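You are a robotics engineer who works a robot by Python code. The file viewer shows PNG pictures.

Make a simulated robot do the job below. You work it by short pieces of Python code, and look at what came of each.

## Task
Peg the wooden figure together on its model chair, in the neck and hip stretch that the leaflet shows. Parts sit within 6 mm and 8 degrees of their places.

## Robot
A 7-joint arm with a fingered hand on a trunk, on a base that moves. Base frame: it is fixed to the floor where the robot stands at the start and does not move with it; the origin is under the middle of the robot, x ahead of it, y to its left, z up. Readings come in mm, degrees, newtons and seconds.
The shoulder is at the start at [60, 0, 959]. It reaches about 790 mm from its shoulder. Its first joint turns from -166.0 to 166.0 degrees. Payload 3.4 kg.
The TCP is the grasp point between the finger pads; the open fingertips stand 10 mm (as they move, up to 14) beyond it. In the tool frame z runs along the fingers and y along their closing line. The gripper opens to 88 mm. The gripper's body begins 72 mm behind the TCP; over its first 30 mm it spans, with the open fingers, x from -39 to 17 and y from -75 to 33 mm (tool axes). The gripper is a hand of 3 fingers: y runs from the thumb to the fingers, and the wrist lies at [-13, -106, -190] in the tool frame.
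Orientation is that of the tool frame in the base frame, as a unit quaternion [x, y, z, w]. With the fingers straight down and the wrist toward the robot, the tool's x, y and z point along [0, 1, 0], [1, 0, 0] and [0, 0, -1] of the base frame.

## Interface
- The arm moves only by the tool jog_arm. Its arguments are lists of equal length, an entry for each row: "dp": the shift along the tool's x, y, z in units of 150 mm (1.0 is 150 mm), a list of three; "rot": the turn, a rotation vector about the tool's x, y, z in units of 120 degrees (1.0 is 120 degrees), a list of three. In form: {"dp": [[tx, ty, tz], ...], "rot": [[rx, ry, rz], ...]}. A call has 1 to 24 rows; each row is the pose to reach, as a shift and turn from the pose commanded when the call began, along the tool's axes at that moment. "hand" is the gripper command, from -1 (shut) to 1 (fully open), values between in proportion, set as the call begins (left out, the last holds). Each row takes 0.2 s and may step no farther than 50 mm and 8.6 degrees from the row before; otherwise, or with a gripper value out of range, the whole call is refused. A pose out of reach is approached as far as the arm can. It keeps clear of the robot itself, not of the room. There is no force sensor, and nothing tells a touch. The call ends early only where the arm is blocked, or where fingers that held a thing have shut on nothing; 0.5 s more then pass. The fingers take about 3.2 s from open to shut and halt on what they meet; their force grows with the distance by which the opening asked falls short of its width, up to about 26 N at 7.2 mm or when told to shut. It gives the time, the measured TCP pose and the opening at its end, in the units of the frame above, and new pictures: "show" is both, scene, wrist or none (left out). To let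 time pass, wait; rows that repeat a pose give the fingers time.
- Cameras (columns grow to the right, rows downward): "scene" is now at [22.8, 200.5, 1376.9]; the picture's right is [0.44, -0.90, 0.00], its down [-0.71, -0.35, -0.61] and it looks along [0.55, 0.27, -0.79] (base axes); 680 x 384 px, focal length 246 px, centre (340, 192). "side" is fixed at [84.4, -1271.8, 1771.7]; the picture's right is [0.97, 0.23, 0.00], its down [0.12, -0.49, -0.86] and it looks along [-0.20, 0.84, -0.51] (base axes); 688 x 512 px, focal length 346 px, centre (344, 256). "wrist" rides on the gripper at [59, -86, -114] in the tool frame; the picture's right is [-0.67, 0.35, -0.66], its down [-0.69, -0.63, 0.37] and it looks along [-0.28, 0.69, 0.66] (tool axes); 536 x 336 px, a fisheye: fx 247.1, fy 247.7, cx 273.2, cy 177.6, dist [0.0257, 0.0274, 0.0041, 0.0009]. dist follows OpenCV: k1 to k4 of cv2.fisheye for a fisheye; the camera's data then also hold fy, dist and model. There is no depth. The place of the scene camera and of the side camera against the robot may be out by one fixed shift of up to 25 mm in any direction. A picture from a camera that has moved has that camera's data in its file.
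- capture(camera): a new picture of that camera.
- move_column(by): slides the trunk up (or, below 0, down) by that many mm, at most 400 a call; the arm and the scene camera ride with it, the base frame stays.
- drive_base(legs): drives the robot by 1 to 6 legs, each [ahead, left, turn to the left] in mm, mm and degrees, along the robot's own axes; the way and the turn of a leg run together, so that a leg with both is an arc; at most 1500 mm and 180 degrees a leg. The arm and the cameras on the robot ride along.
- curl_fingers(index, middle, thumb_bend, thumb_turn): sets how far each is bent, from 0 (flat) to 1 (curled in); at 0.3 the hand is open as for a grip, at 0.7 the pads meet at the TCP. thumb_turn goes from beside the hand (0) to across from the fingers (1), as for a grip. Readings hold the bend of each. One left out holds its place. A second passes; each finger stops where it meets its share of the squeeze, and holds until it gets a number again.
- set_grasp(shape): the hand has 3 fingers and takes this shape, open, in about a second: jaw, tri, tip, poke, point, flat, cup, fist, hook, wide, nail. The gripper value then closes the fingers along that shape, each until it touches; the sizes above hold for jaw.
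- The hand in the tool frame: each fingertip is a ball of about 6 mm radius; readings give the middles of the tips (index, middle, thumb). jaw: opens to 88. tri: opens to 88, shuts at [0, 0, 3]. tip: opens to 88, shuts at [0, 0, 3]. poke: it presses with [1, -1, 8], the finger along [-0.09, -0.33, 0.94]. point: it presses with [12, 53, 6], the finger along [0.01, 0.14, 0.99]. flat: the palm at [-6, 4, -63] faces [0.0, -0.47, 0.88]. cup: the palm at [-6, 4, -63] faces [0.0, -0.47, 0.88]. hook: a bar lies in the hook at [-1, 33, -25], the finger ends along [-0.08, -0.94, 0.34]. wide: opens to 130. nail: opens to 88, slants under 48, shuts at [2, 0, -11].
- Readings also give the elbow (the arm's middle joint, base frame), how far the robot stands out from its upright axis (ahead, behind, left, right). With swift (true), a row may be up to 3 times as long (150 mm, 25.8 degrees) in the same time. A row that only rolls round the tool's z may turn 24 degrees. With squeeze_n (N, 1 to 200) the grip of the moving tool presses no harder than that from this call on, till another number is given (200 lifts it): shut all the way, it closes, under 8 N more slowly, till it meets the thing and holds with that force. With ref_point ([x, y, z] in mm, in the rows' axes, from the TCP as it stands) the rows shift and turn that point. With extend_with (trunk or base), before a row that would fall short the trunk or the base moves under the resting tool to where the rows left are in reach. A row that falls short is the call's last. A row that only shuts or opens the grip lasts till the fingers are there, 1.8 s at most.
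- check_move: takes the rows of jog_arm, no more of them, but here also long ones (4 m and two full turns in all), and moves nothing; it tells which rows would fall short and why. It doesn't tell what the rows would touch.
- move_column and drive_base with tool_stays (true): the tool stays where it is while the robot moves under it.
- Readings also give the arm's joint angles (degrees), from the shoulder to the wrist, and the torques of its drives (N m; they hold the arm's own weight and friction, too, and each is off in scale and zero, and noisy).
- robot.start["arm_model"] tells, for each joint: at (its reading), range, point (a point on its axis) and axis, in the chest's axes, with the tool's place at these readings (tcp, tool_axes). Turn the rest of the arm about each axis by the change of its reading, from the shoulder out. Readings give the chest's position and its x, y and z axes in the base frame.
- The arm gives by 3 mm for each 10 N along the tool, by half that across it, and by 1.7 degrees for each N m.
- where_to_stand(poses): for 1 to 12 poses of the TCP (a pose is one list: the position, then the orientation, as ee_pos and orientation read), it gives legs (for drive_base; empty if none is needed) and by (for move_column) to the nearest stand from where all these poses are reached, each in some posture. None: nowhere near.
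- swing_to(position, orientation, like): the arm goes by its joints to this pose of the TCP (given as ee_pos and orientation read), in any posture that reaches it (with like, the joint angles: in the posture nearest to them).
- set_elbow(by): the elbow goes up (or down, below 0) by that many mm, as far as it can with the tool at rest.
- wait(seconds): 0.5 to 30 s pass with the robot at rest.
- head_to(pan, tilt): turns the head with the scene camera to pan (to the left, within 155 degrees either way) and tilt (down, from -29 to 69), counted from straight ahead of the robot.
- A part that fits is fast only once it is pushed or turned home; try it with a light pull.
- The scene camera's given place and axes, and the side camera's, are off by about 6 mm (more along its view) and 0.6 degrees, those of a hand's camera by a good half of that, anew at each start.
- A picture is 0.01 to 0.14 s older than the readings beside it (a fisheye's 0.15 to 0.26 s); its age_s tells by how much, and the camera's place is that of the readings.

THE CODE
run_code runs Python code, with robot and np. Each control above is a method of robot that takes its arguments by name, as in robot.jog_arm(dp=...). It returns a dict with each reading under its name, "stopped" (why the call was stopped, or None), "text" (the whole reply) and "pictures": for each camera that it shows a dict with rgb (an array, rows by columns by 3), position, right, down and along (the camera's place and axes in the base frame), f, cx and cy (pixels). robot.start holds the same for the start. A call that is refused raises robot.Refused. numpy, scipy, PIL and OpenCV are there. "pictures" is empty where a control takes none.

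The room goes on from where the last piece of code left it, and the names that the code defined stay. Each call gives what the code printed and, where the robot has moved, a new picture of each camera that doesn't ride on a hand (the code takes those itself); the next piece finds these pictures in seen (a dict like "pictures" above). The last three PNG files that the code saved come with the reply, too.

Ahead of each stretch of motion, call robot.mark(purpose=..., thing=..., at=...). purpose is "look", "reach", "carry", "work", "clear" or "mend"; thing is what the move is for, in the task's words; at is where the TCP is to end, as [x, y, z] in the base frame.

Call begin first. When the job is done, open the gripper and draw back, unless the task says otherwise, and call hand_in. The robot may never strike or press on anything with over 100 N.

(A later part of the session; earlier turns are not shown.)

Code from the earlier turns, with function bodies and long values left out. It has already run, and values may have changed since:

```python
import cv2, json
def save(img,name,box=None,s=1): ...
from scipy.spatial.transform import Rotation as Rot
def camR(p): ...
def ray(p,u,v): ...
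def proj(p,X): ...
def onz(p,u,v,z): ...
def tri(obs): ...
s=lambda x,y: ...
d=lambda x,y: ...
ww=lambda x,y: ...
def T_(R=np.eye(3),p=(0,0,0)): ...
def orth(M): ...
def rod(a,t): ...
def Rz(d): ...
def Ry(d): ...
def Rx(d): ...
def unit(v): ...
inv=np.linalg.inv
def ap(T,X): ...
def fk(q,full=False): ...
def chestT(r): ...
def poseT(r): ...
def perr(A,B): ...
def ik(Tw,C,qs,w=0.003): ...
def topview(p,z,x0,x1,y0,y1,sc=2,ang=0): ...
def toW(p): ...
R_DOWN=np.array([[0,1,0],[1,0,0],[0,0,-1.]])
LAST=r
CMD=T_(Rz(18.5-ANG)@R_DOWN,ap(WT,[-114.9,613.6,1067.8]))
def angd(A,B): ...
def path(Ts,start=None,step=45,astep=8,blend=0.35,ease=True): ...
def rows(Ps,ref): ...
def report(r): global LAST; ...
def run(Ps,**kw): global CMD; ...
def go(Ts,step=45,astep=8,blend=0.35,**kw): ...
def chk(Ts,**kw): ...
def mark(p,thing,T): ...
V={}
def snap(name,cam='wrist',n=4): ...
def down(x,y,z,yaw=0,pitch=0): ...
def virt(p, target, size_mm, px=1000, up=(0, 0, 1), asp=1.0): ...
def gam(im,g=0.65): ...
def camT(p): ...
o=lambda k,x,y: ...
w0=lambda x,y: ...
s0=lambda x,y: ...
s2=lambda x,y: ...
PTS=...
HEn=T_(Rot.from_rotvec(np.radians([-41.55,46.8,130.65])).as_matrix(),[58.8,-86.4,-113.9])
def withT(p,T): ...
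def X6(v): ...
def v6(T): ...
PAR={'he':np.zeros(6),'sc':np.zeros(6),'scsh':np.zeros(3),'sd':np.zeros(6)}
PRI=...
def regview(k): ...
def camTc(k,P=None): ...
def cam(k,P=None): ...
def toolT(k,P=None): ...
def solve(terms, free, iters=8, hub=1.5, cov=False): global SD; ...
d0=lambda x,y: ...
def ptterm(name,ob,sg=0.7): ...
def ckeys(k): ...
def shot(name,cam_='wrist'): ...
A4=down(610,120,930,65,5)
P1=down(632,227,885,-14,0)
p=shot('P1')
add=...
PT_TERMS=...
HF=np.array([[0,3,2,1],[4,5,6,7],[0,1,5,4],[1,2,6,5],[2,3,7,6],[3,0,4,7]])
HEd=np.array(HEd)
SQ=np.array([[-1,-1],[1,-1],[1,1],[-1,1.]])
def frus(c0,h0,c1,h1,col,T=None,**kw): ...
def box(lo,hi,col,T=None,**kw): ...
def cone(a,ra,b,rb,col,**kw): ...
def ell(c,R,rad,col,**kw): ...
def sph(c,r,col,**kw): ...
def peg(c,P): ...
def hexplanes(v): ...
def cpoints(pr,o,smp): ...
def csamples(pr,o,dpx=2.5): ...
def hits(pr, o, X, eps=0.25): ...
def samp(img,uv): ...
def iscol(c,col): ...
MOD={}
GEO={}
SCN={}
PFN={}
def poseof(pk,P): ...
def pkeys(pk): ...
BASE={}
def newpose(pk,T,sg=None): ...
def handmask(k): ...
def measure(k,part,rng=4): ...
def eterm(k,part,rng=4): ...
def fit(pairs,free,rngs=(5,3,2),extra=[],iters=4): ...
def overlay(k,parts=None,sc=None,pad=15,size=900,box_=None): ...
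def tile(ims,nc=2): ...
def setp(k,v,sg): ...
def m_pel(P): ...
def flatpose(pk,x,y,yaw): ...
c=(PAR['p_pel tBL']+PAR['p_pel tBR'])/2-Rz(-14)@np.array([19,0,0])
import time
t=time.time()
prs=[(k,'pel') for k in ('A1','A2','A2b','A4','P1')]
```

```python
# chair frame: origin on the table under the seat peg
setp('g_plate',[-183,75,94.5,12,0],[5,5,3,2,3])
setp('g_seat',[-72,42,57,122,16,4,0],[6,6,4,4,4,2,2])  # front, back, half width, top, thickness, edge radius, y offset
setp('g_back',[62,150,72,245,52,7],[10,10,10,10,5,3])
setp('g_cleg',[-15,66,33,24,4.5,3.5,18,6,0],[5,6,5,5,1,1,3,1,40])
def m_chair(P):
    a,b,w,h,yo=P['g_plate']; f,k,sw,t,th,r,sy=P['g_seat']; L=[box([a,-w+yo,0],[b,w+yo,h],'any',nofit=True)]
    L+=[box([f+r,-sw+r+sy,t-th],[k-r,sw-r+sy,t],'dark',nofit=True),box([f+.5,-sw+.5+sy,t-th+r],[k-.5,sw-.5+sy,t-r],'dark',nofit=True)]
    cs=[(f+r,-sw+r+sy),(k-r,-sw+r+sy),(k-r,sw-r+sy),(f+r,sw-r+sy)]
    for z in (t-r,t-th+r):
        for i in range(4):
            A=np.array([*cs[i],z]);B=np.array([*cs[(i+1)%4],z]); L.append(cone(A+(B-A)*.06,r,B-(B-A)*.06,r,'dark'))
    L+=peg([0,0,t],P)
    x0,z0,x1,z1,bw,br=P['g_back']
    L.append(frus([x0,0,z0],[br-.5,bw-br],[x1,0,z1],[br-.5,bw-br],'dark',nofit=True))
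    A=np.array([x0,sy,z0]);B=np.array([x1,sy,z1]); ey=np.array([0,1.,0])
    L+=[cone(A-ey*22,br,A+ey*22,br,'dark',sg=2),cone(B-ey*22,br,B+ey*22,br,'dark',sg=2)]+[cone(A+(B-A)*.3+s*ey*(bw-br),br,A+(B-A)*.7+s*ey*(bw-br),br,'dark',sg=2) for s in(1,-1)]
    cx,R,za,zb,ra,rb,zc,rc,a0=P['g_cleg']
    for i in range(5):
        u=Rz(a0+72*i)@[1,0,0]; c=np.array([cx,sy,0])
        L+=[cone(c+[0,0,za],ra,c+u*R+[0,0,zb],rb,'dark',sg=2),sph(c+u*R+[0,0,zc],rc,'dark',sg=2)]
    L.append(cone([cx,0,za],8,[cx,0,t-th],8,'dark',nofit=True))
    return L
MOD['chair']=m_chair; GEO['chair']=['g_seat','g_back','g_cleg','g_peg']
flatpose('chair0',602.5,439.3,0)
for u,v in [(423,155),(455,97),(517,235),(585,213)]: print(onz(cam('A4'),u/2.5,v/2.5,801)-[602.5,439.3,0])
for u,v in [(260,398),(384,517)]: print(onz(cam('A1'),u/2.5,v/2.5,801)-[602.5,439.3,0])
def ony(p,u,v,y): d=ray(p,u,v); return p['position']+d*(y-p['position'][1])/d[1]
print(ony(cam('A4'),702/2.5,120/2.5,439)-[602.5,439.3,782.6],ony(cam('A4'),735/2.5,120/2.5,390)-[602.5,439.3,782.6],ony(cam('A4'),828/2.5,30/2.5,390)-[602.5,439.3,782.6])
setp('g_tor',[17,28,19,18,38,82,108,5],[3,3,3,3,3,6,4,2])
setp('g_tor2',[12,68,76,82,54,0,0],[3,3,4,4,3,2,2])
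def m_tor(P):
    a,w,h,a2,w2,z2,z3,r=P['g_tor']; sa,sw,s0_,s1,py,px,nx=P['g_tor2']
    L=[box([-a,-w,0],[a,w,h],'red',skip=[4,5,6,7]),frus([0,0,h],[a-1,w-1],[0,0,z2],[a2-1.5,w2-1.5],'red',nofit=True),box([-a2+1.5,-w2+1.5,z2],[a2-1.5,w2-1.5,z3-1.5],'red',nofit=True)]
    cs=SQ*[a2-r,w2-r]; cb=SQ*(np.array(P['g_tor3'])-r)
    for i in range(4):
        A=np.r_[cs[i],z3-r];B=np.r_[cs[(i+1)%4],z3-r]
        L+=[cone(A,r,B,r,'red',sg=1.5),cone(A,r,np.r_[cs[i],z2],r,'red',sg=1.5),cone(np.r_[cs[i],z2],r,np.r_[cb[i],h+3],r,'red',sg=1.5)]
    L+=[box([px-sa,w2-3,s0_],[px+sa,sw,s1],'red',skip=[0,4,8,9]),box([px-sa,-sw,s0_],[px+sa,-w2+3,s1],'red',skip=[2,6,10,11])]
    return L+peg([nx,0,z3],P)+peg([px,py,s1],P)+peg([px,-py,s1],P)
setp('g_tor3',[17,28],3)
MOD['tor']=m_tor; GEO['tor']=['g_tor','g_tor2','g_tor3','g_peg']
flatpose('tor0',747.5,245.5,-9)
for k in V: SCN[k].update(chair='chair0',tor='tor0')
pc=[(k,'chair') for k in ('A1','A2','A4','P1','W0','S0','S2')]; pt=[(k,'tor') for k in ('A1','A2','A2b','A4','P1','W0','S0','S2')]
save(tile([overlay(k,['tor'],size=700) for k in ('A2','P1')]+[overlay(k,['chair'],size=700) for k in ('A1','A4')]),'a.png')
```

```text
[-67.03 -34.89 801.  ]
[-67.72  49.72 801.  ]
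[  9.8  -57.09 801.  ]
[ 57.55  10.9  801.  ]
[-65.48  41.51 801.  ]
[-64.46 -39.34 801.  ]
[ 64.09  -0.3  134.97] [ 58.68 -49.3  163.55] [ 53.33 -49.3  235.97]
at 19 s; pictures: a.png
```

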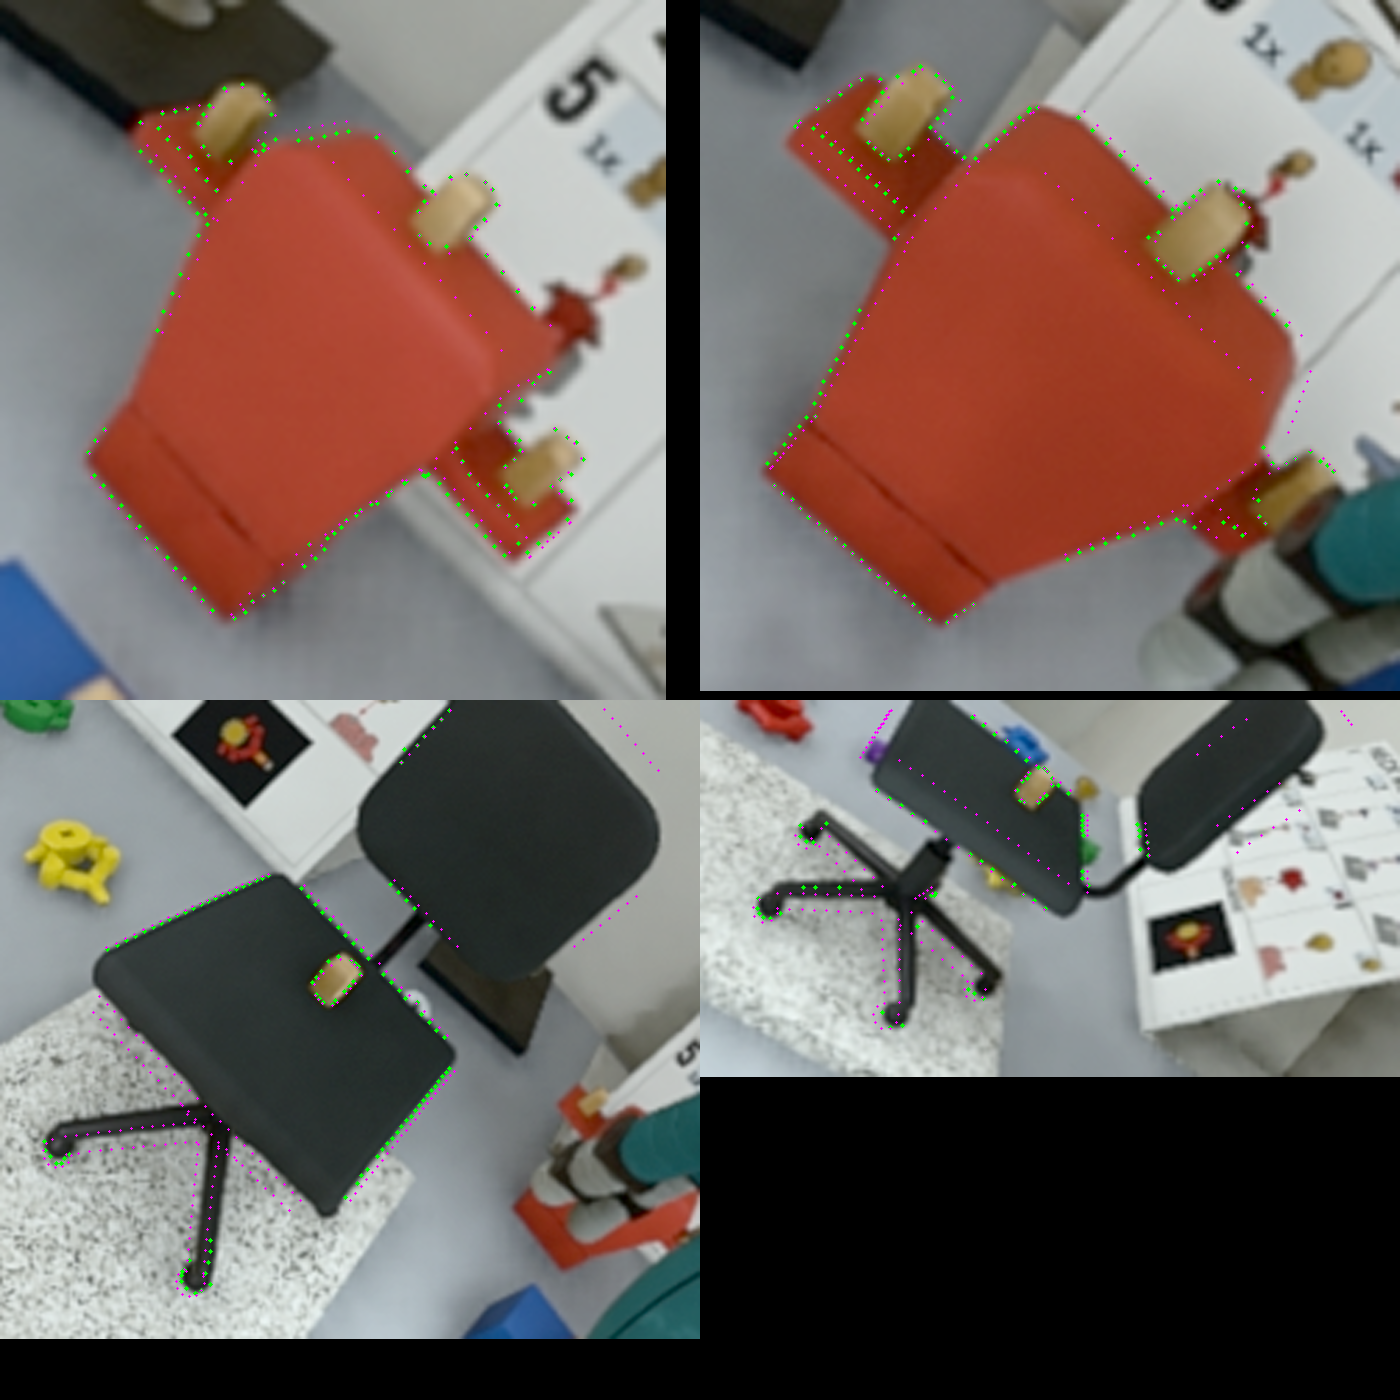

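```python
setp('g_back',[62,150,60,228,48,6],[10,10,10,10,5,2]); setp('g_cleg',[-11,66,38,28,4.5,3.5,18,6,0],[5,6,5,5,1,1,3,1,40]); setp('g_seat',[-66,44,56,122,16,4,0],[6,6,4,4,4,2,1])
print(fit(pc,['chair0','g_seat','g_back','g_cleg'],(7,5,3,2)))
print(fit(pt,['tor0','g_tor','g_tor2','g_tor3'],(6,4,3,2)))
def platemap(k,res=0.5):
    a,b,w,h,yo=PAR['g_plate']; T=poseof(SCN[k]['chair'],PAR); p=cam(k)
    xs=np.arange(-180,72,res); ys=np.arange(-91,91,res); Y,X=np.meshgrid(ys,xs)
    Pw=ap(T,np.c_[X.ravel(),Y.ravel(),np.full(X.size,h)]); uv=proj(p,Pw).reshape(*X.shape,2).astype(np.float32)-.5
    g=cv2.remap(cv2.cvtColor(p['rgb'],cv2.COLOR_RGB2GRAY).astype(np.float32),uv[...,0],uv[...,1],cv2.INTER_CUBIC)
    m=cv2.remap(1-handmask(k),uv[...,0],uv[...,1],cv2.INTER_NEAREST)
    Ps=Pw.reshape(*X.shape,3)[::6,::6]; vis=np.ones(Ps.shape[0]*Ps.shape[1],bool)
    for n,pk in SCN[k].items():
        Ti=inv(poseof(pk,PAR))
        for q in MOD[n](PAR):
            if q['col']!='any': vis&=~(hits(q,ap(Ti,p['position']),ap(Ti,Ps.reshape(-1,3)),-2.5)<1)
    m&=cv2.resize(vis.reshape(Ps.shape[:2]).astype(np.uint8),m.shape[::-1],interpolation=cv2.INTER_NEAREST)
    return g,m,xs,ys,uv+.5
def texterm(k,ref='A1',srch=6,hw=11,sg=0.4,blur=1.2,thr=0.55):
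    g0,m0,xs,ys,uv0=platemap(ref); g1,m1,_,_,uv1=platemap(k); res=.5
    f=lambda g:cv2.GaussianBlur(g,(0,0),blur)-cv2.GaussianBlur(g,(0,0),8)
    g0,g1=f(g0),f(g1); h=int(hw/res); s=int(srch/res); A=[];B=[]
    g1=np.pad(g1,s)
    for i in range(h,len(xs)-h,h):
        for j in range(h,len(ys)-h,h):
            if m0[i-h:i+h+1,j-h:j+h+1].mean()<.97 or m1[i-h:i+h+1,j-h:j+h+1].mean()<.97: continue
            c=cv2.matchTemplate(g1[i-h:i+h+1+2*s,j-h:j+h+1+2*s],g0[i-h:i+h+1,j-h:j+h+1],cv2.TM_CCOEFF_NORMED)
            a,b=np.unravel_index(c.argmax(),c.shape)
            if c.max()<thr or min(a,b)==0 or max(a,b)==2*s: continue
            da=.5*(c[a-1,b]-c[a+1,b])/(c[a-1,b]-2*c[a,b]+c[a+1,b]); db=.5*(c[a,b-1]-c[a,b+1])/(c[a,b-1]-2*c[a,b]+c[a,b+1])
            A.append(uv0[i,j]); B.append([xs[i]+(a+da-s)*res,ys[j]+(b+db-s)*res,PAR['g_plate'][3]])
    if not A: return (lambda P:np.zeros(0),set())
    U1=proj(cam(k),ap(poseof(SCN[k]['chair'],PAR),B)); pI=withT(V[ref],np.eye(4)); D=np.array([ray(pI,*u) for u in A])
    def fn(P):
        C=inv(poseof(SCN[ref]['chair'],P))@camTc(ref,P); d=D@C[:3,:3].T; X=C[:3,3]+d*((P['g_plate'][3]-C[2,3])/d[:,2])[:,None]
        return ((proj(cam(k,P),ap(poseof(SCN[k]['chair'],P),X))-U1)/sg).ravel()
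    return fn,ckeys(k)|ckeys(ref)|pkeys(SCN[k]['chair'])|pkeys(SCN[ref]['chair'])|{'g_plate'}
TEX={k:texterm(k) for k in ('A2','A4','P1','W0')}
for k,t in TEX.items(): r=t[0](PAR); print(k,len(r)//2,np.median(np.abs(r)) if len(r) else 0)
def platecorner(P):
    a,b,w,h,yo=P['g_plate']; X=ap(poseof('chair0',P),[[a,-w+yo,h],[b,-w+yo,h],[a,w+yo,h]])
    return ((X-[P['p_plate FR'],P['p_plate BR'],P['p_plate FL']])/0.7).ravel()
PT_TERMS.append((platecorner,{'g_plate','chair0','zt','p_plate FR','p_plate BR','p_plate FL'}))
PAIRS=prs+[(k,'pel') for k in('W0','S0','S2')]+pc+pt
print(fit(PAIRS,list(PAR),(3,2),PT_TERMS+list(TEX.values())))
for k in ('he','sc','scsh','pel0','zt','g_pel','g_pel2','g_peg','chair0','g_plate','g_seat','g_back','g_cleg','tor0','g_tor','g_tor2','g_tor3'): print(k,PAR[k],SD[k])
for k in V: print(k,PAR['v_'+k])
save(tile([overlay(k,['tor'],size=700) for k in ('A2','P1')]+[overlay(k,['chair'],size=700) for k in ('A1','A4')]),'a.png')
```

```text
(754, 0.5852918519465061, 0.2903560145559969)
(622, 0.7688473349038791, 0.4072147493409662)
A2 13 2.240625374412204
A4 144 3.4545231063632897
P1 2 4.737322559502246
W0 137 1.4215437245846196
(3255, 0.5022605069784923, 0.22647907532904982)
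he [ 1.43 -2.79  5.23 -0.21  0.14  0.13] [1.98 1.34 1.82 0.08 0.07 0.08]
sc [-2.35  4.49 -2.66  0.5   0.19 -0.41] [4.04 4.73 5.93 0.17 0.18 0.12]
scsh [-9.89  2.35 -6.27] [4.33 4.16 6.71]
pel0 [633.4  227.15 -11.7 ] [0.9  0.91 0.12]
zt [781.05] [2.8]
g_pel [20.   39.77 39.25 39.8   5.55 40.21 21.01] [0.06 0.09 0.19 0.13 0.2  0.13 0.09]
g_pel2 [0.06 0.  ] [0.12 0.01]
g_peg [ 9.93 15.44  2.64  0.38] [0.09 0.18 0.8  0.12]
chair0 [607.09 441.44   0.2 ] [0.99 0.97 0.14]
g_plate [-186.45   71.88   94.41   15.35   -0.44] [0.9  0.99 0.66 0.23 0.69]
g_seat [-67.07  39.73  56.68 121.08  15.35   5.54   0.01] [0.32 0.47 0.18 0.39 0.48 0.6  0.18]
g_back [ 54.02 151.24  56.14 237.48  50.05   7.1 ] [1.69 1.48 1.81 0.97 0.31 0.77]
g_cleg [-13.87  68.12  44.93  32.24   5.54   4.12  22.24   6.65  -0.07] [0.33 0.22 0.5  0.43 0.24 0.17 0.41 0.12 0.16]
tor0 [750.73 246.97  -9.35] [1.01 0.95 0.15]
g_tor [ 17.56  28.84  19.22  17.24  38.87  73.43 108.86   8.35] [0.31 0.14 2.94 1.15 0.23 2.12 0.34 1.14]
g_tor2 [13.17 67.54 74.32 82.21 55.07 -0.47 -1.05] [0.17 0.19 0.31 0.28 0.15 0.37 0.45]
g_tor3 [21.79 28.8 ] [1.12 0.69]
S0 [ 0.05  0.11 -0.26 -0.    0.02  0.01]
S1 [0. 0. 0. 0. 0. 0.]
S2 [-0.15  0.07  0.21  0.02 -0.02 -0.02]
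D0 [-0.  0.  0. -0. -0.  0.]
W0 [ 0.24  0.03  0.39  0.15 -0.02 -0.07]
W1 [ 0.32  0.07 -0.06 -0.01  0.06  0.01]
A1 [ 0.72  0.28  0.1   0.04 -0.12 -0.05]
A2 [ 0.15 -1.96 -2.63  0.19 -0.37  0.04]
A2b [-0.47  1.35  1.04  0.06  0.01 -0.12]
A3 [-0.35  0.26  0.52 -0.02 -0.04 -0.05]
SA3 [0. 0. 0. 0. 0. 0.]
A4 [-0.05 -0.23  0.13 -0.47  0.44  0.24]
P1 [-0.38 -0.09  0.84  0.05  0.03  0.  ]
at 19 s; pictures: a.png
```

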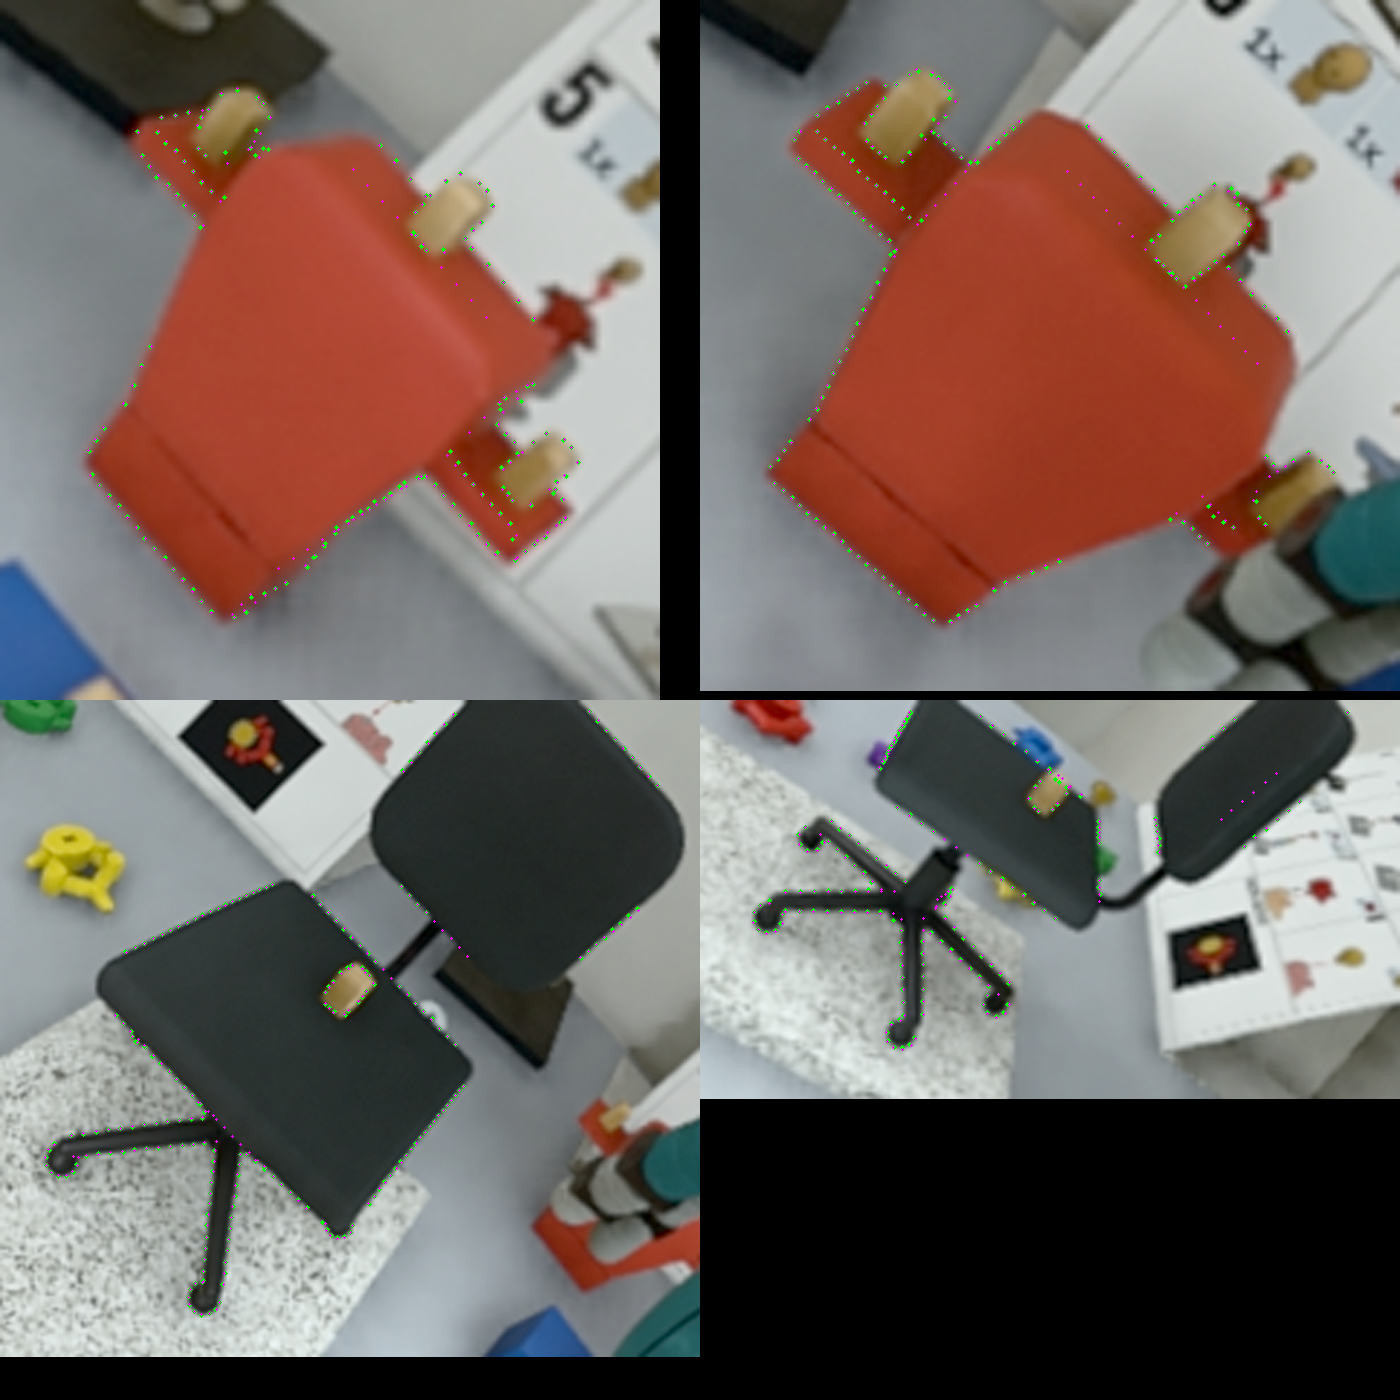

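```python
setp('intr',[0,0,0,0,0],[1.5,.5,1.5,1.5,1])
def cam(k,P=None):
    P=P or PAR; q=withT(V[k],camTc(k,P))
    if q['cam']=='wrist':
        i=P['intr']; q['f']=q['f']+i[0]; q['fy']=q['fy']+i[0]+i[1]; q['cx']=q['cx']+i[2]; q['cy']=q['cy']+i[3]; q['dist']=q['dist']+np.array([i[4]*.01,0,0,0])
    return q
def ckeys(k): return {'wrist':{'he','intr'},'scene':{'sc','scsh'},'side':{'sd'}}[V[k]['cam']]|{'v_'+k}
def regview(k):
    PAR['v_'+k]=np.zeros(6); V[k]['name']=k
    sg={'wrist':[1.2,1.2,1.2,.2,.2,.2],'scene':[1.2,1.2,1.2,.1,.1,.1],'side':[.01]*6}[V[k]['cam']]
    PRI['v_'+k]=(np.zeros(6),np.array(sg))
for k in V:
    v=PAR['v_'+k]; regview(k); PAR['v_'+k]=v
def mkpt():
    global PT_TERMS
    PT_TERMS=[(platecorner,{'g_plate','chair0','zt','p_plate FR','p_plate BR','p_plate FL'})]
    for n,ob in PTS.items():
        if 'p_'+n in PAR: PT_TERMS+=[ptterm(n,x) for x in ob]
mkpt()
TEX={k:texterm(k) for k in ('A2','A4','P1','W0')}
print(fit(PAIRS,list(PAR),(3,2),PT_TERMS+list(TEX.values())))
def show(*ks):
    for k in ks: print(k,PAR[k],'+-',SD.get(k))
show('intr','he','pel0','zt','g_pel','g_peg','chair0','g_plate','g_seat','tor0')
for k in V: print(k,PAR['v_'+k], perr(toolT(k),V[k]['cmd']) if 'cmd' in V[k] and V[k]['cam']=='wrist' else '')
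a=robot.capture(camera='wrist')['pictures']['wrist']; print(a['age_s'],cv2.phaseCorrelate(a['rgb'][:,:250,1].astype(np.float32),V['P1']['rgb'][:,:250,1].astype(np.float32)))
def tipview(k):
    p=withT(cam(k),HEn@X6(PAR['he'])); box=(190,130,340,336)
    im=cv2.resize(gam(p['rgb'])[box[1]:box[3],box[0]:box[2]],None,fx=4,fy=4,interpolation=cv2.INTER_CUBIC)
    for t in p['tips']:
        a=unit(t-p['position']); u=unit(np.cross(a,[0,0,1])); v=np.cross(a,u); th=np.linspace(0,6.28,30)[:,None]
        for x,y in (proj(p,t+6*(np.cos(th)*u+np.sin(th)*v))-box[:2])*4: cv2.circle(im,(int(x),int(y)),1,(255,0,0),-1)
    return im
save(tile([tipview('A2b'),tipview('P1')]),'a.png')
```

```text
(3266, 0.49843937165770896, 0.21245812776451706)
intr [ 0.38  0.22 -0.1  -0.05 -0.25] +- [0.39 0.2  0.18 0.1  0.12]
he [ 1.25 -3.14  5.44 -0.18  0.1   0.14] +- [2.06 1.46 1.94 0.11 0.11 0.11]
pel0 [633.48 227.71 -11.74] +- [1.09 1.08 0.13]
zt [781.41] +- [2.9]
g_pel [19.94 39.66 39.15 39.71  5.59 40.12 20.97] +- [0.07 0.11 0.2  0.14 0.21 0.14 0.09]
g_peg [ 9.87 15.4   2.59  0.4 ] +- [0.08 0.18 0.74 0.12]
chair0 [607.4  441.43   0.14] +- [1.18 1.15 0.16]
g_plate [-186.21   71.67   94.27   15.25   -0.26] +- [0.95 1.01 0.68 0.31 0.71]
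g_seat [-67.04  39.85  56.68 121.    15.55   6.     0.15] +- [0.34 0.48 0.2  0.45 0.49 0.63 0.19]
tor0 [750.59 247.35  -9.31] +- [1.25 1.13 0.16]
S0 [ 0.02  0.06 -0.26  0.    0.02  0.01] 
S1 [0. 0. 0. 0. 0. 0.] 
S2 [-0.11  0.1   0.23  0.01 -0.01 -0.02] 
D0 [-0.  0.  0. -0. -0.  0.] 
W0 [ 0.23  0.39  0.2   0.2  -0.03 -0.01] 
W1 [ 0.33 -0.02  0.01 -0.02  0.13  0.04] 
A1 [ 1.17  0.    0.19 -0.03 -0.15 -0.03] [ 1.06 -0.33  0.07 -0.08  0.1   0.2 ]
A2 [ 0.14 -1.75 -2.27  0.25 -0.43  0.09] [0.26 3.66 1.77 0.15 0.06 0.22]
A2b [-0.42  1.04  1.15  0.12 -0.02 -0.18] [ 4.05  0.22 -1.36 -0.02 -0.26  0.32]
A3 [-0.34  0.33  0.56 -0.06 -0.1  -0.13] [ 2.67 -0.32  3.84  0.01  0.52  0.25]
SA3 [0. 0. 0. 0. 0. 0.] 
A4 [-0.28 -0.41  0.05 -0.49  0.55  0.26] [ 3.67  0.05  3.38  0.18 -0.46 -0.59]
P1 [-0.62 -0.07  0.61  0.    0.07 -0.  ] [ 3.12  1.32  0.5  -0.03  0.04  0.05]
0.234 ((0.003383056344731017, -0.0007480105598176578), 0.9934273208194309)
at 19 s; pictures: a.png
```

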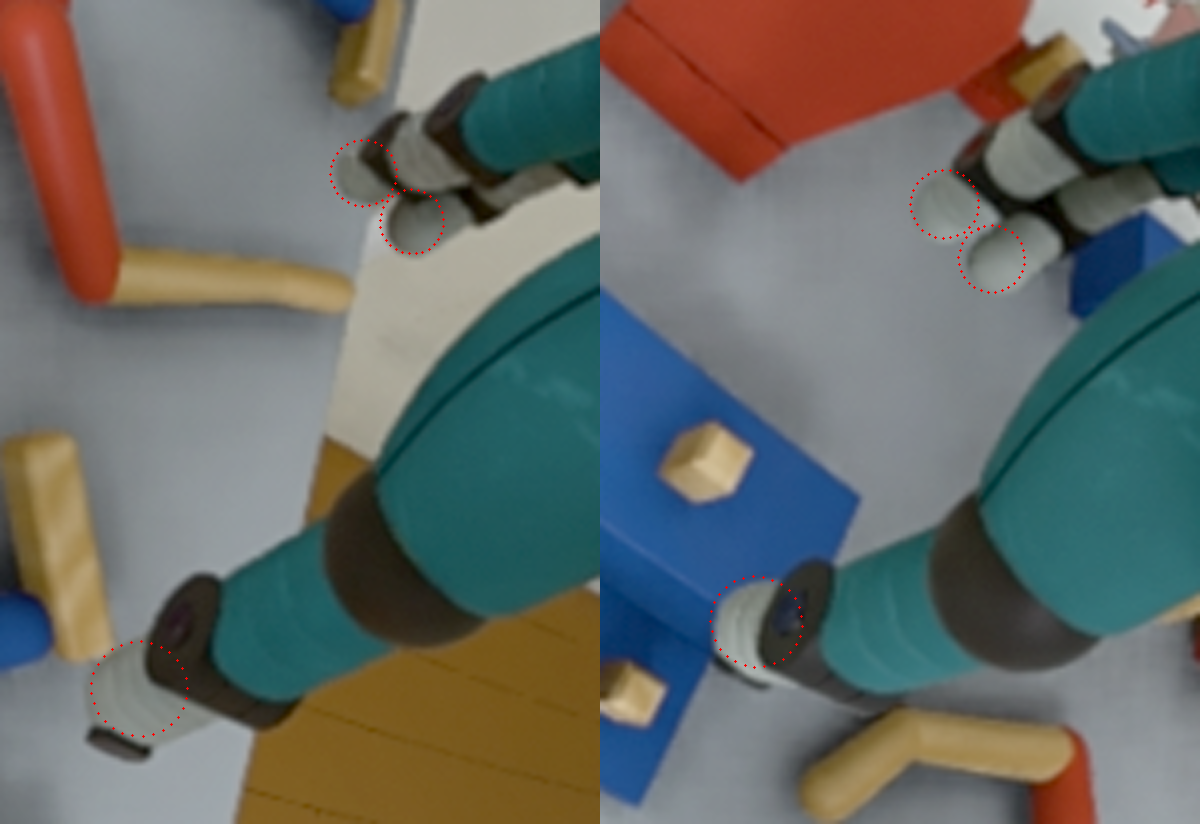

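```python
PRI['he']=(PAR['he'].copy(),np.array([.7,.7,.7,.1,.1,.1])); PRI['intr']=(np.zeros(5),np.array([.3,.1,.3,.3,.1]))
def sh(T,x=0,y=0,z=0): return T_(p=(x,y,z))@T
OFF=np.array([2.5,1,0.6])
G=poseof('pel0',PAR)@T_(R_DOWN,[0,0,32]); G=sh(G,*(-OFF))
mark('reach','pelvis',G)
go([G],step=25,hand=0.35)
run([CMD],hand=-1,squeeze_n=200)
p=shot('P2'); save(p['rgb'],'a.png',None,2.5)
```

```text
t 20.5 stopped None pos [632.19 227.15 814.9 ] err [ 1.2   0.44  2.09 -0.12  0.2  -0.13] gap 61.9 
 q [-140.8, -34.8, -129.9, 105.7, -76.4, 32.2, 71.2] tq [-0.7, 7.03, 2.15, -5.1, -0.37, -0.22, 0.04] 
 tips [[5.4, 35.0, 4.3], [-8.5, 34.9, 3.1], [-0.2, -36.1, 3.3]] elbow [ 276.77  134.1  1162.5 ]
t 22.8 stopped None pos [632.22 226.93 815.  ] err [ 1.24  0.22  2.19 -0.06  0.1  -0.21] gap 27.3 
 q [-140.8, -34.8, -130.0, 105.7, -76.5, 32.1, 71.3] tq [-0.49, 7.6, 2.36, -5.46, -0.28, -0.2, 0.05] 
 tips [[7.0, 19.5, 2.7], [-8.4, 19.5, 2.8], [0.2, -27.3, 3.1]] elbow [ 276.77  134.1  1162.5 ]
P2 tool err by camera [ 2.48 -0.08  0.19 -0.06  0.05 -0.23]
at 23 s; pictures: scene, side, a.png
```

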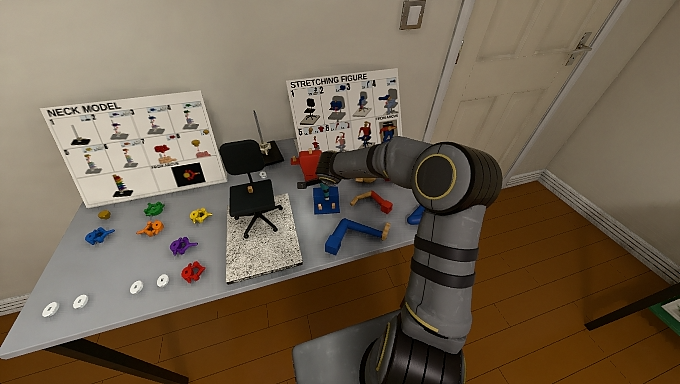

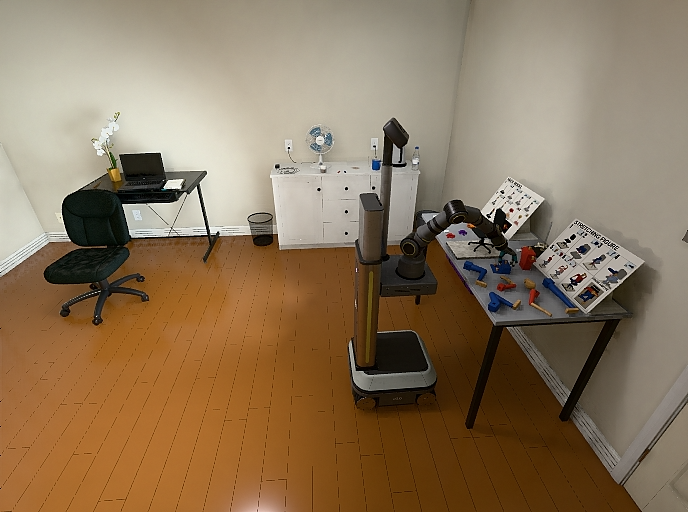

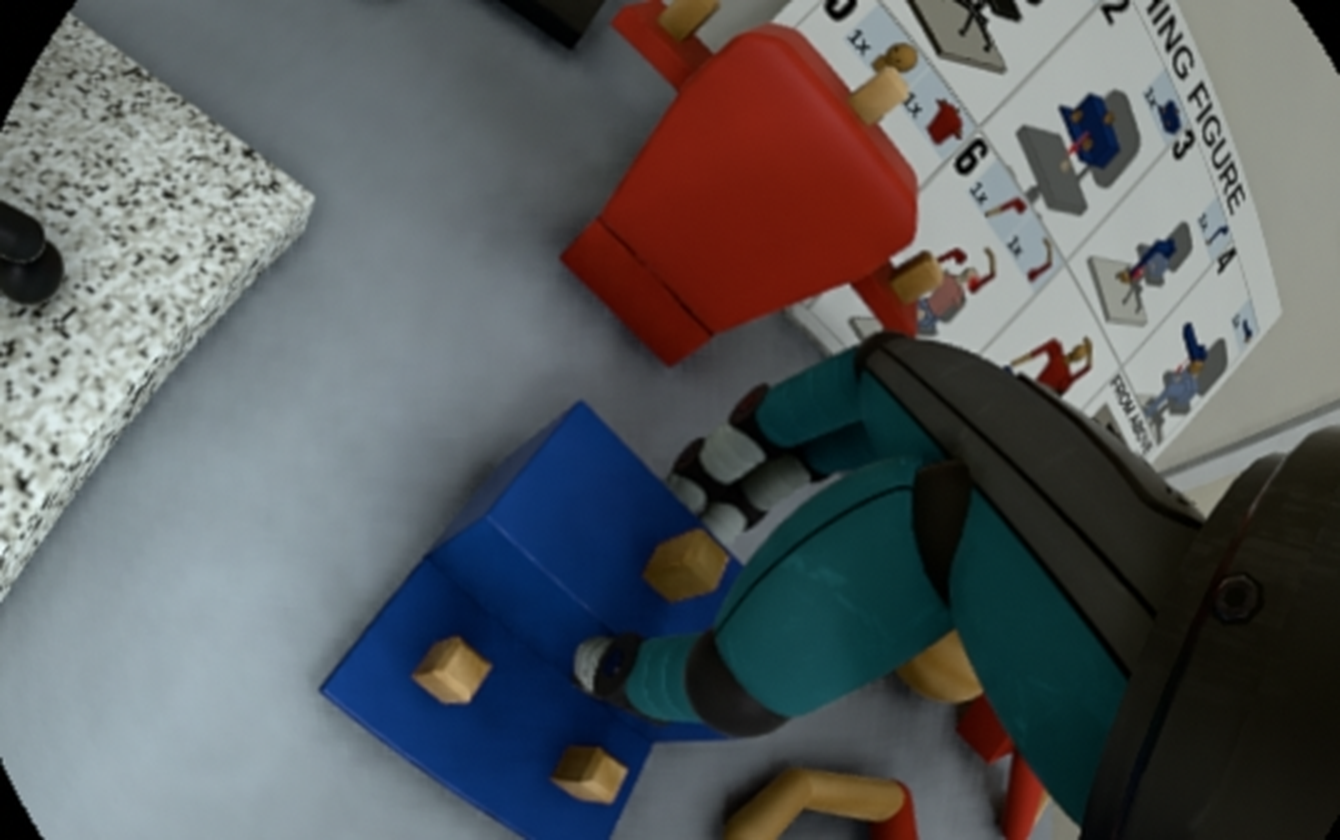

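```python
def handpose(pk,k,H,sg=None):
    # pose given in the tool frame of view k
    hk='h_'+pk; BASE[hk]=H.copy(); PAR[hk]=np.zeros(6); PRI.pop(hk,None)
    if sg is not None: PRI[hk]=(np.zeros(6),np.array(sg,float))
    PFN[pk]=(lambda P:toolT(k,P)@BASE[hk]@X6(P[hk]),[hk,'v_'+k]); return hk
def inhand(pk): return BASE['h_'+pk]@X6(PAR['h_'+pk])
SCN['P2']=dict(chair='chair0',tor='tor0',pel='pel_P2')
hk=handpose('pel_P2','P2',inv(toolT('P2'))@sh(poseof('pel0',PAR),-3))
tx=texterm('P2')
print(fit([('P2','tor')],['v_P2'],(5,3,2),[tx]))
print(fit([('P2','pel')],[hk],(10,7,4,2)))
print(v6(poseof('pel_P2',PAR)),v6(inv(inhand('pel_P2'))@T_(R_DOWN)),SD[hk],perr(toolT('P2'),CMD))
print(ap(inv(inhand('pel_P2')),V['P2']['tips']), LAST['bend'])
save(overlay('P2',size=1300),'a.png')
```

```text
(190, 0.7547315173175172, 0.37981821216651057)
(235, 0.6932678740888271, 0.3808135867738349)
[628.61 229.19 781.56   0.48   0.31 -13.36] [ 4.23 -1.07 32.53 -0.52 -0.37  1.5 ] [0.05 0.08 0.15 0.12 0.16 0.08] [ 1.64  0.17  1.23 -0.08  0.01 -0.13]
[[ 23.56   6.41  29.89]
 [ 23.96  -8.99  29.93]
 [-23.04  -1.62  29.25]] [0.58, 0.57, 0.55, 1.0]
at 23 s; pictures: a.png
```

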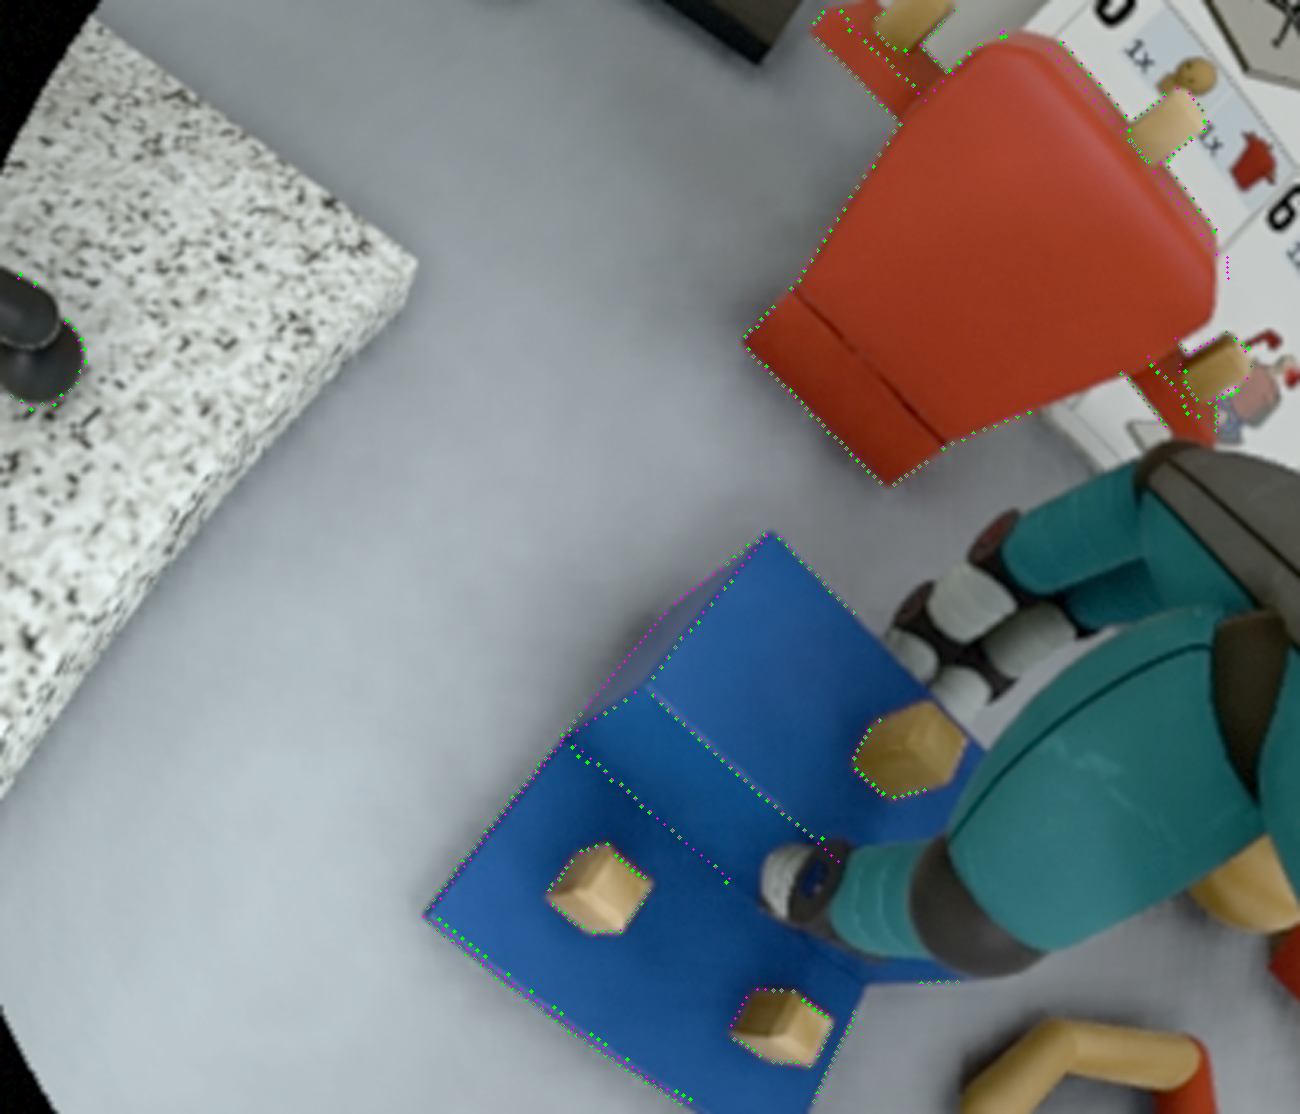

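```python
H=inhand('pel_P2')
SEAT=poseof('chair0',PAR)@T_(p=[0,0,PAR['g_seat'][3]])
TG=SEAT@inv(H); TG=sh(TG,*(-OFF))
mark('carry','pelvis',TG)
w1=sh(CMD,-3,5,70); w2=sh(TG,0,-140,40); w3=sh(TG,0,-62,30)
go([w1,w2,w3],step=35)
r=robot.wait(seconds=0.5); report(r)
p=shot('P3'); SCN['P3']=dict(chair='chair0',tor='tor0',pel='pel_P3'); hk=handpose('pel_P3','P3',H)
print(fit([('P3','pel')],[hk],(5,3,2)))
print(fit([('P3','chair')],['v_P3'],(5,3,2),[texterm('P3')]))
print('in hand change',PAR[hk],'view',PAR['v_P3'],perr(toolT('P3'),CMD))
save(overlay('P3',size=1300),'a.png')
```

```text
t 25.2 stopped None pos [610.41 376.33 964.7 ] err [ 1.28 -1.03  0.36  0.13 -0.06 -0.28] gap 27.0 
 q [-145.3, -29.6, -107.6, 91.9, -57.9, 53.5, 52.1] tq [-0.59, 5.8, 2.48, -6.64, -0.55, -0.25, 0.08] 
 tips [[6.5, 18.4, 3.9], [-7.8, 19.3, 3.2], [3.0, -27.2, 3.4]] elbow [ 260.54  167.1  1180.3 ]
t 25.7 stopped None pos [610.29 376.26 965.  ] err [ 1.15 -1.1   0.66  0.31  0.08 -0.12] gap 27.0 
 q [-145.2, -29.5, -107.5, 91.9, -57.8, 53.4, 52.1] tq [-0.01, 6.43, 2.94, -6.23, -0.39, -0.33, -0.01] 
 tips [[6.5, 18.4, 3.9], [-7.8, 19.3, 3.2], [3.0, -27.2, 3.4]] elbow [ 260.54  167.1  1180.3 ]
P3 tool err by camera [ 1.81 -0.58  0.43  0.38 -0.04 -0.19]
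(277, 0.6835804631101424, 0.43019794484623863)
(276, 0.46097502373796434, 0.19348681208046656)
in hand change [-1.02  2.92  0.22  0.54  0.14 -1.13] view [-0.48  0.18  0.9  -0.04 -0.01 -0.16] [ 2.09 -0.76 -0.54  0.25  0.04 -0.11]
at 26 s; pictures: scene, side, a.png
```

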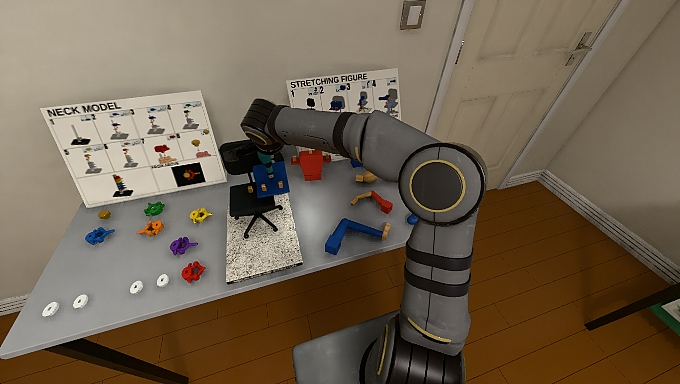

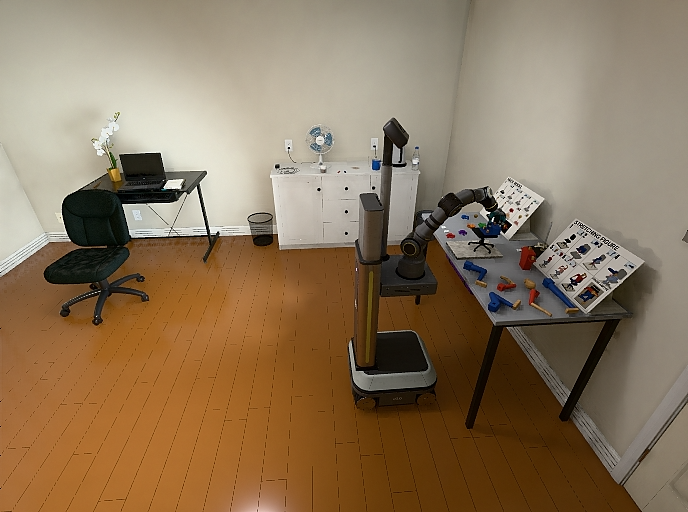

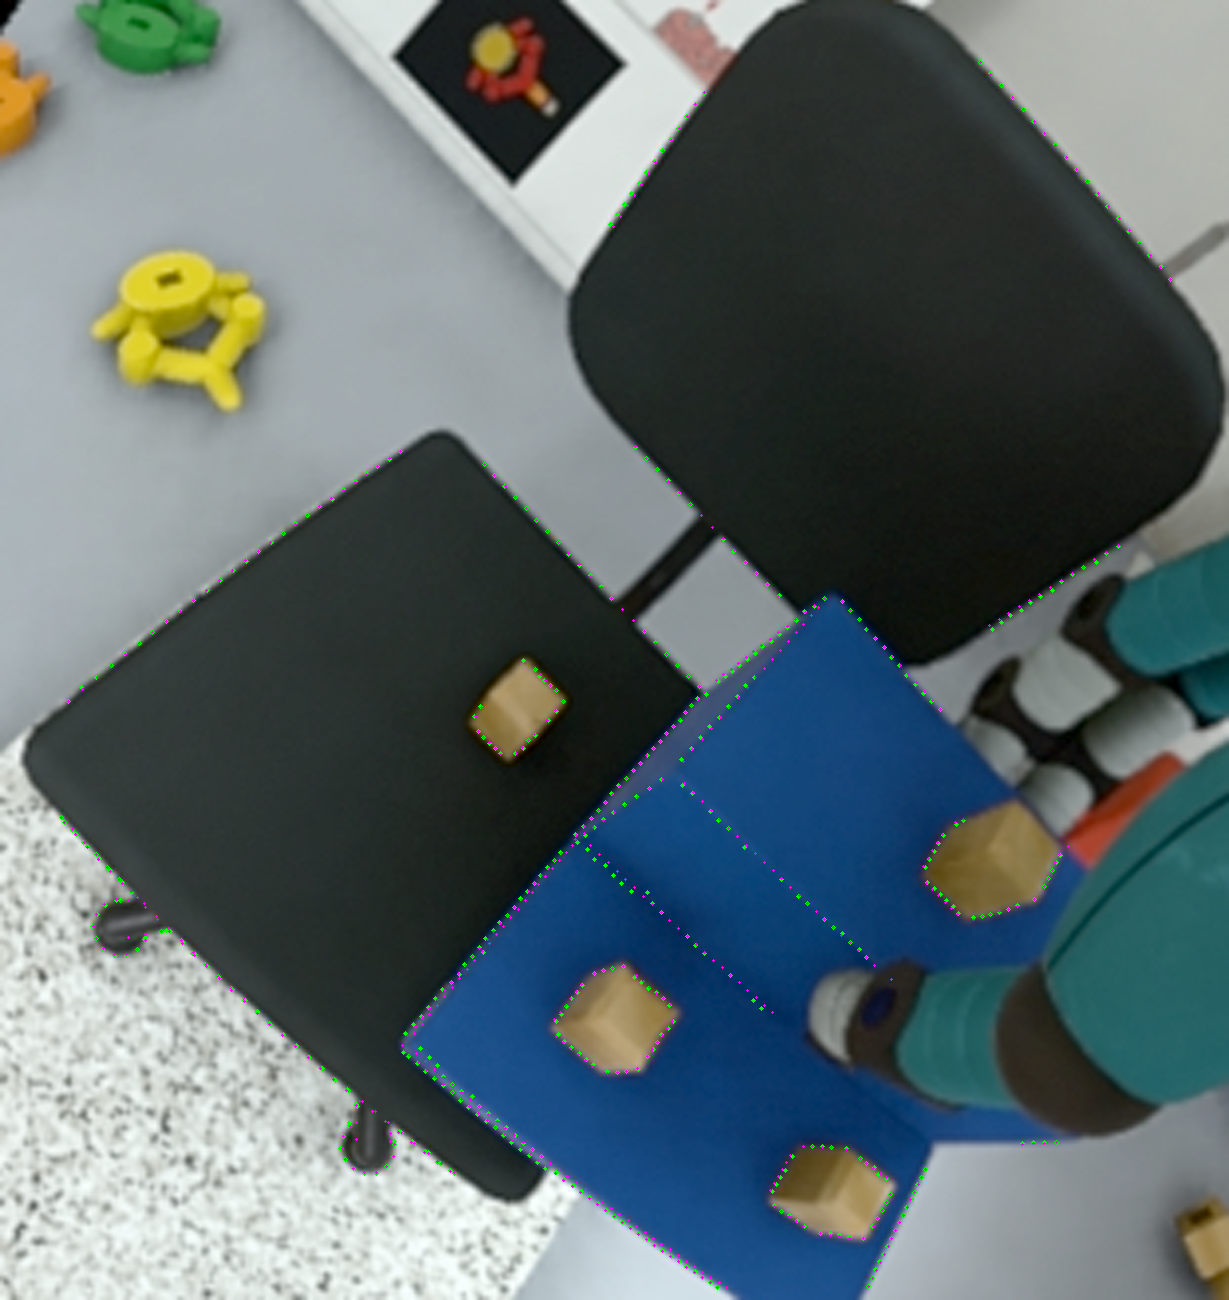

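```python
PAIRS+=[('P2','tor'),('P2','pel'),('P3','pel'),('P3','chair')]
for k in ('P2','P3'): TEX[k]=texterm(k)
def allfit(): 
    print(fit(PAIRS,list(PAR),(2.5,2),PT_TERMS+list(TEX.values()),iters=3))
allfit()
show('he','zt','g_pel','g_peg','chair0','g_seat','g_back','tor0','g_tor','g_tor2','h_pel_P3')
def onx(p,u,v,x): d=ray(p,u,v); return p['position']+d*(x-p['position'][0])/d[0]
pt_=withT(cam('P2'),HEn@X6(PAR['he']))
print('closed: PIP',onx(pt_,748/2.5,402/2.5,15),'DIP',onx(pt_,686/2.5,456/2.5,13),'MCP',onx(pt_,876/2.5,345/2.5,18))
print('gap68: PIP',onx(pt_,762/2.5,382/2.5,14),'DIP',onx(pt_,708/2.5,420/2.5,12))
print('open: PIP',onx(pt_,758/2.5,385/2.5,14),'DIP',onx(pt_,715/2.5,408/2.5,12))
print('thumb closed IP',onx(pt_,616/2.5,662/2.5,8),'MCP',onx(pt_,725/2.5,688/2.5,2),'base',onx(pt_,930/2.5,540/2.5,2), 'open IP',onx(pt_,590/2.5,715/2.5,8),onx(pt_,720/2.5,680/2.5,2))
print('back of hand',onx(pt_,1000/2.5,365/2.5,12),onx(pt_,1190/2.5,510/2.5,8))
```

```text
(4163, 0.507273903300961, 0.22512463289255435)
he [ 1.26 -3.25  5.55 -0.2   0.1   0.13] +- [0.64 0.61 0.63 0.07 0.07 0.07]
zt [780.94] +- [0.98]
g_pel [19.98 39.75 39.43 39.65  5.77 40.01 21.06] +- [0.06 0.09 0.18 0.11 0.18 0.11 0.07]
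g_peg [ 9.83 15.58  2.76  0.53] +- [0.05 0.16 0.37 0.13]
chair0 [607.52 441.54   0.07] +- [0.79 0.79 0.12]
g_seat [-66.84  40.35  56.83 121.75  16.3    6.86   0.26] +- [0.22 0.3  0.17 0.39 0.43 0.5  0.12]
g_back [ 53.   152.24  57.17 237.74  50.26   6.82] +- [0.89 1.24 1.07 0.94 0.24 0.75]
tor0 [751.45 247.4   -9.4 ] +- [0.93 0.79 0.14]
g_tor [ 17.68  28.82  19.3   18.13  39.05  74.79 108.53   9.39] +- [0.31 0.12 2.94 1.   0.22 1.62 0.32 1.  ]
g_tor2 [13.07 67.55 74.4  82.25 55.03 -0.81 -0.74] +- [0.15 0.19 0.28 0.27 0.15 0.33 0.39]
h_pel_P3 [-0.93  2.84 -0.17  0.57  0.18 -1.1 ] +- [0.62 0.62 0.78 0.14 0.2  0.11]
closed: PIP [ 15.    27.55 -33.42] DIP [ 13.    21.85 -13.09] MCP [ 18.    14.07 -72.26]
gap68: PIP [ 14.    36.67 -33.76] DIP [ 12.    37.7  -12.53]
open: PIP [ 14.    36.28 -32.59] DIP [ 12.    42.72 -12.92]
thumb closed IP [  8.   -34.06 -17.61] MCP [  2.   -38.41 -42.48] base [  2.   -19.22 -75.71] open IP [  8.   -45.56 -17.7 ] [  2.   -36.69 -40.6 ]
back of hand [ 12.    -0.18 -92.47] [   8.    -34.4  -110.69]
at 26 s; pictures: none, as the robot has not moved
```

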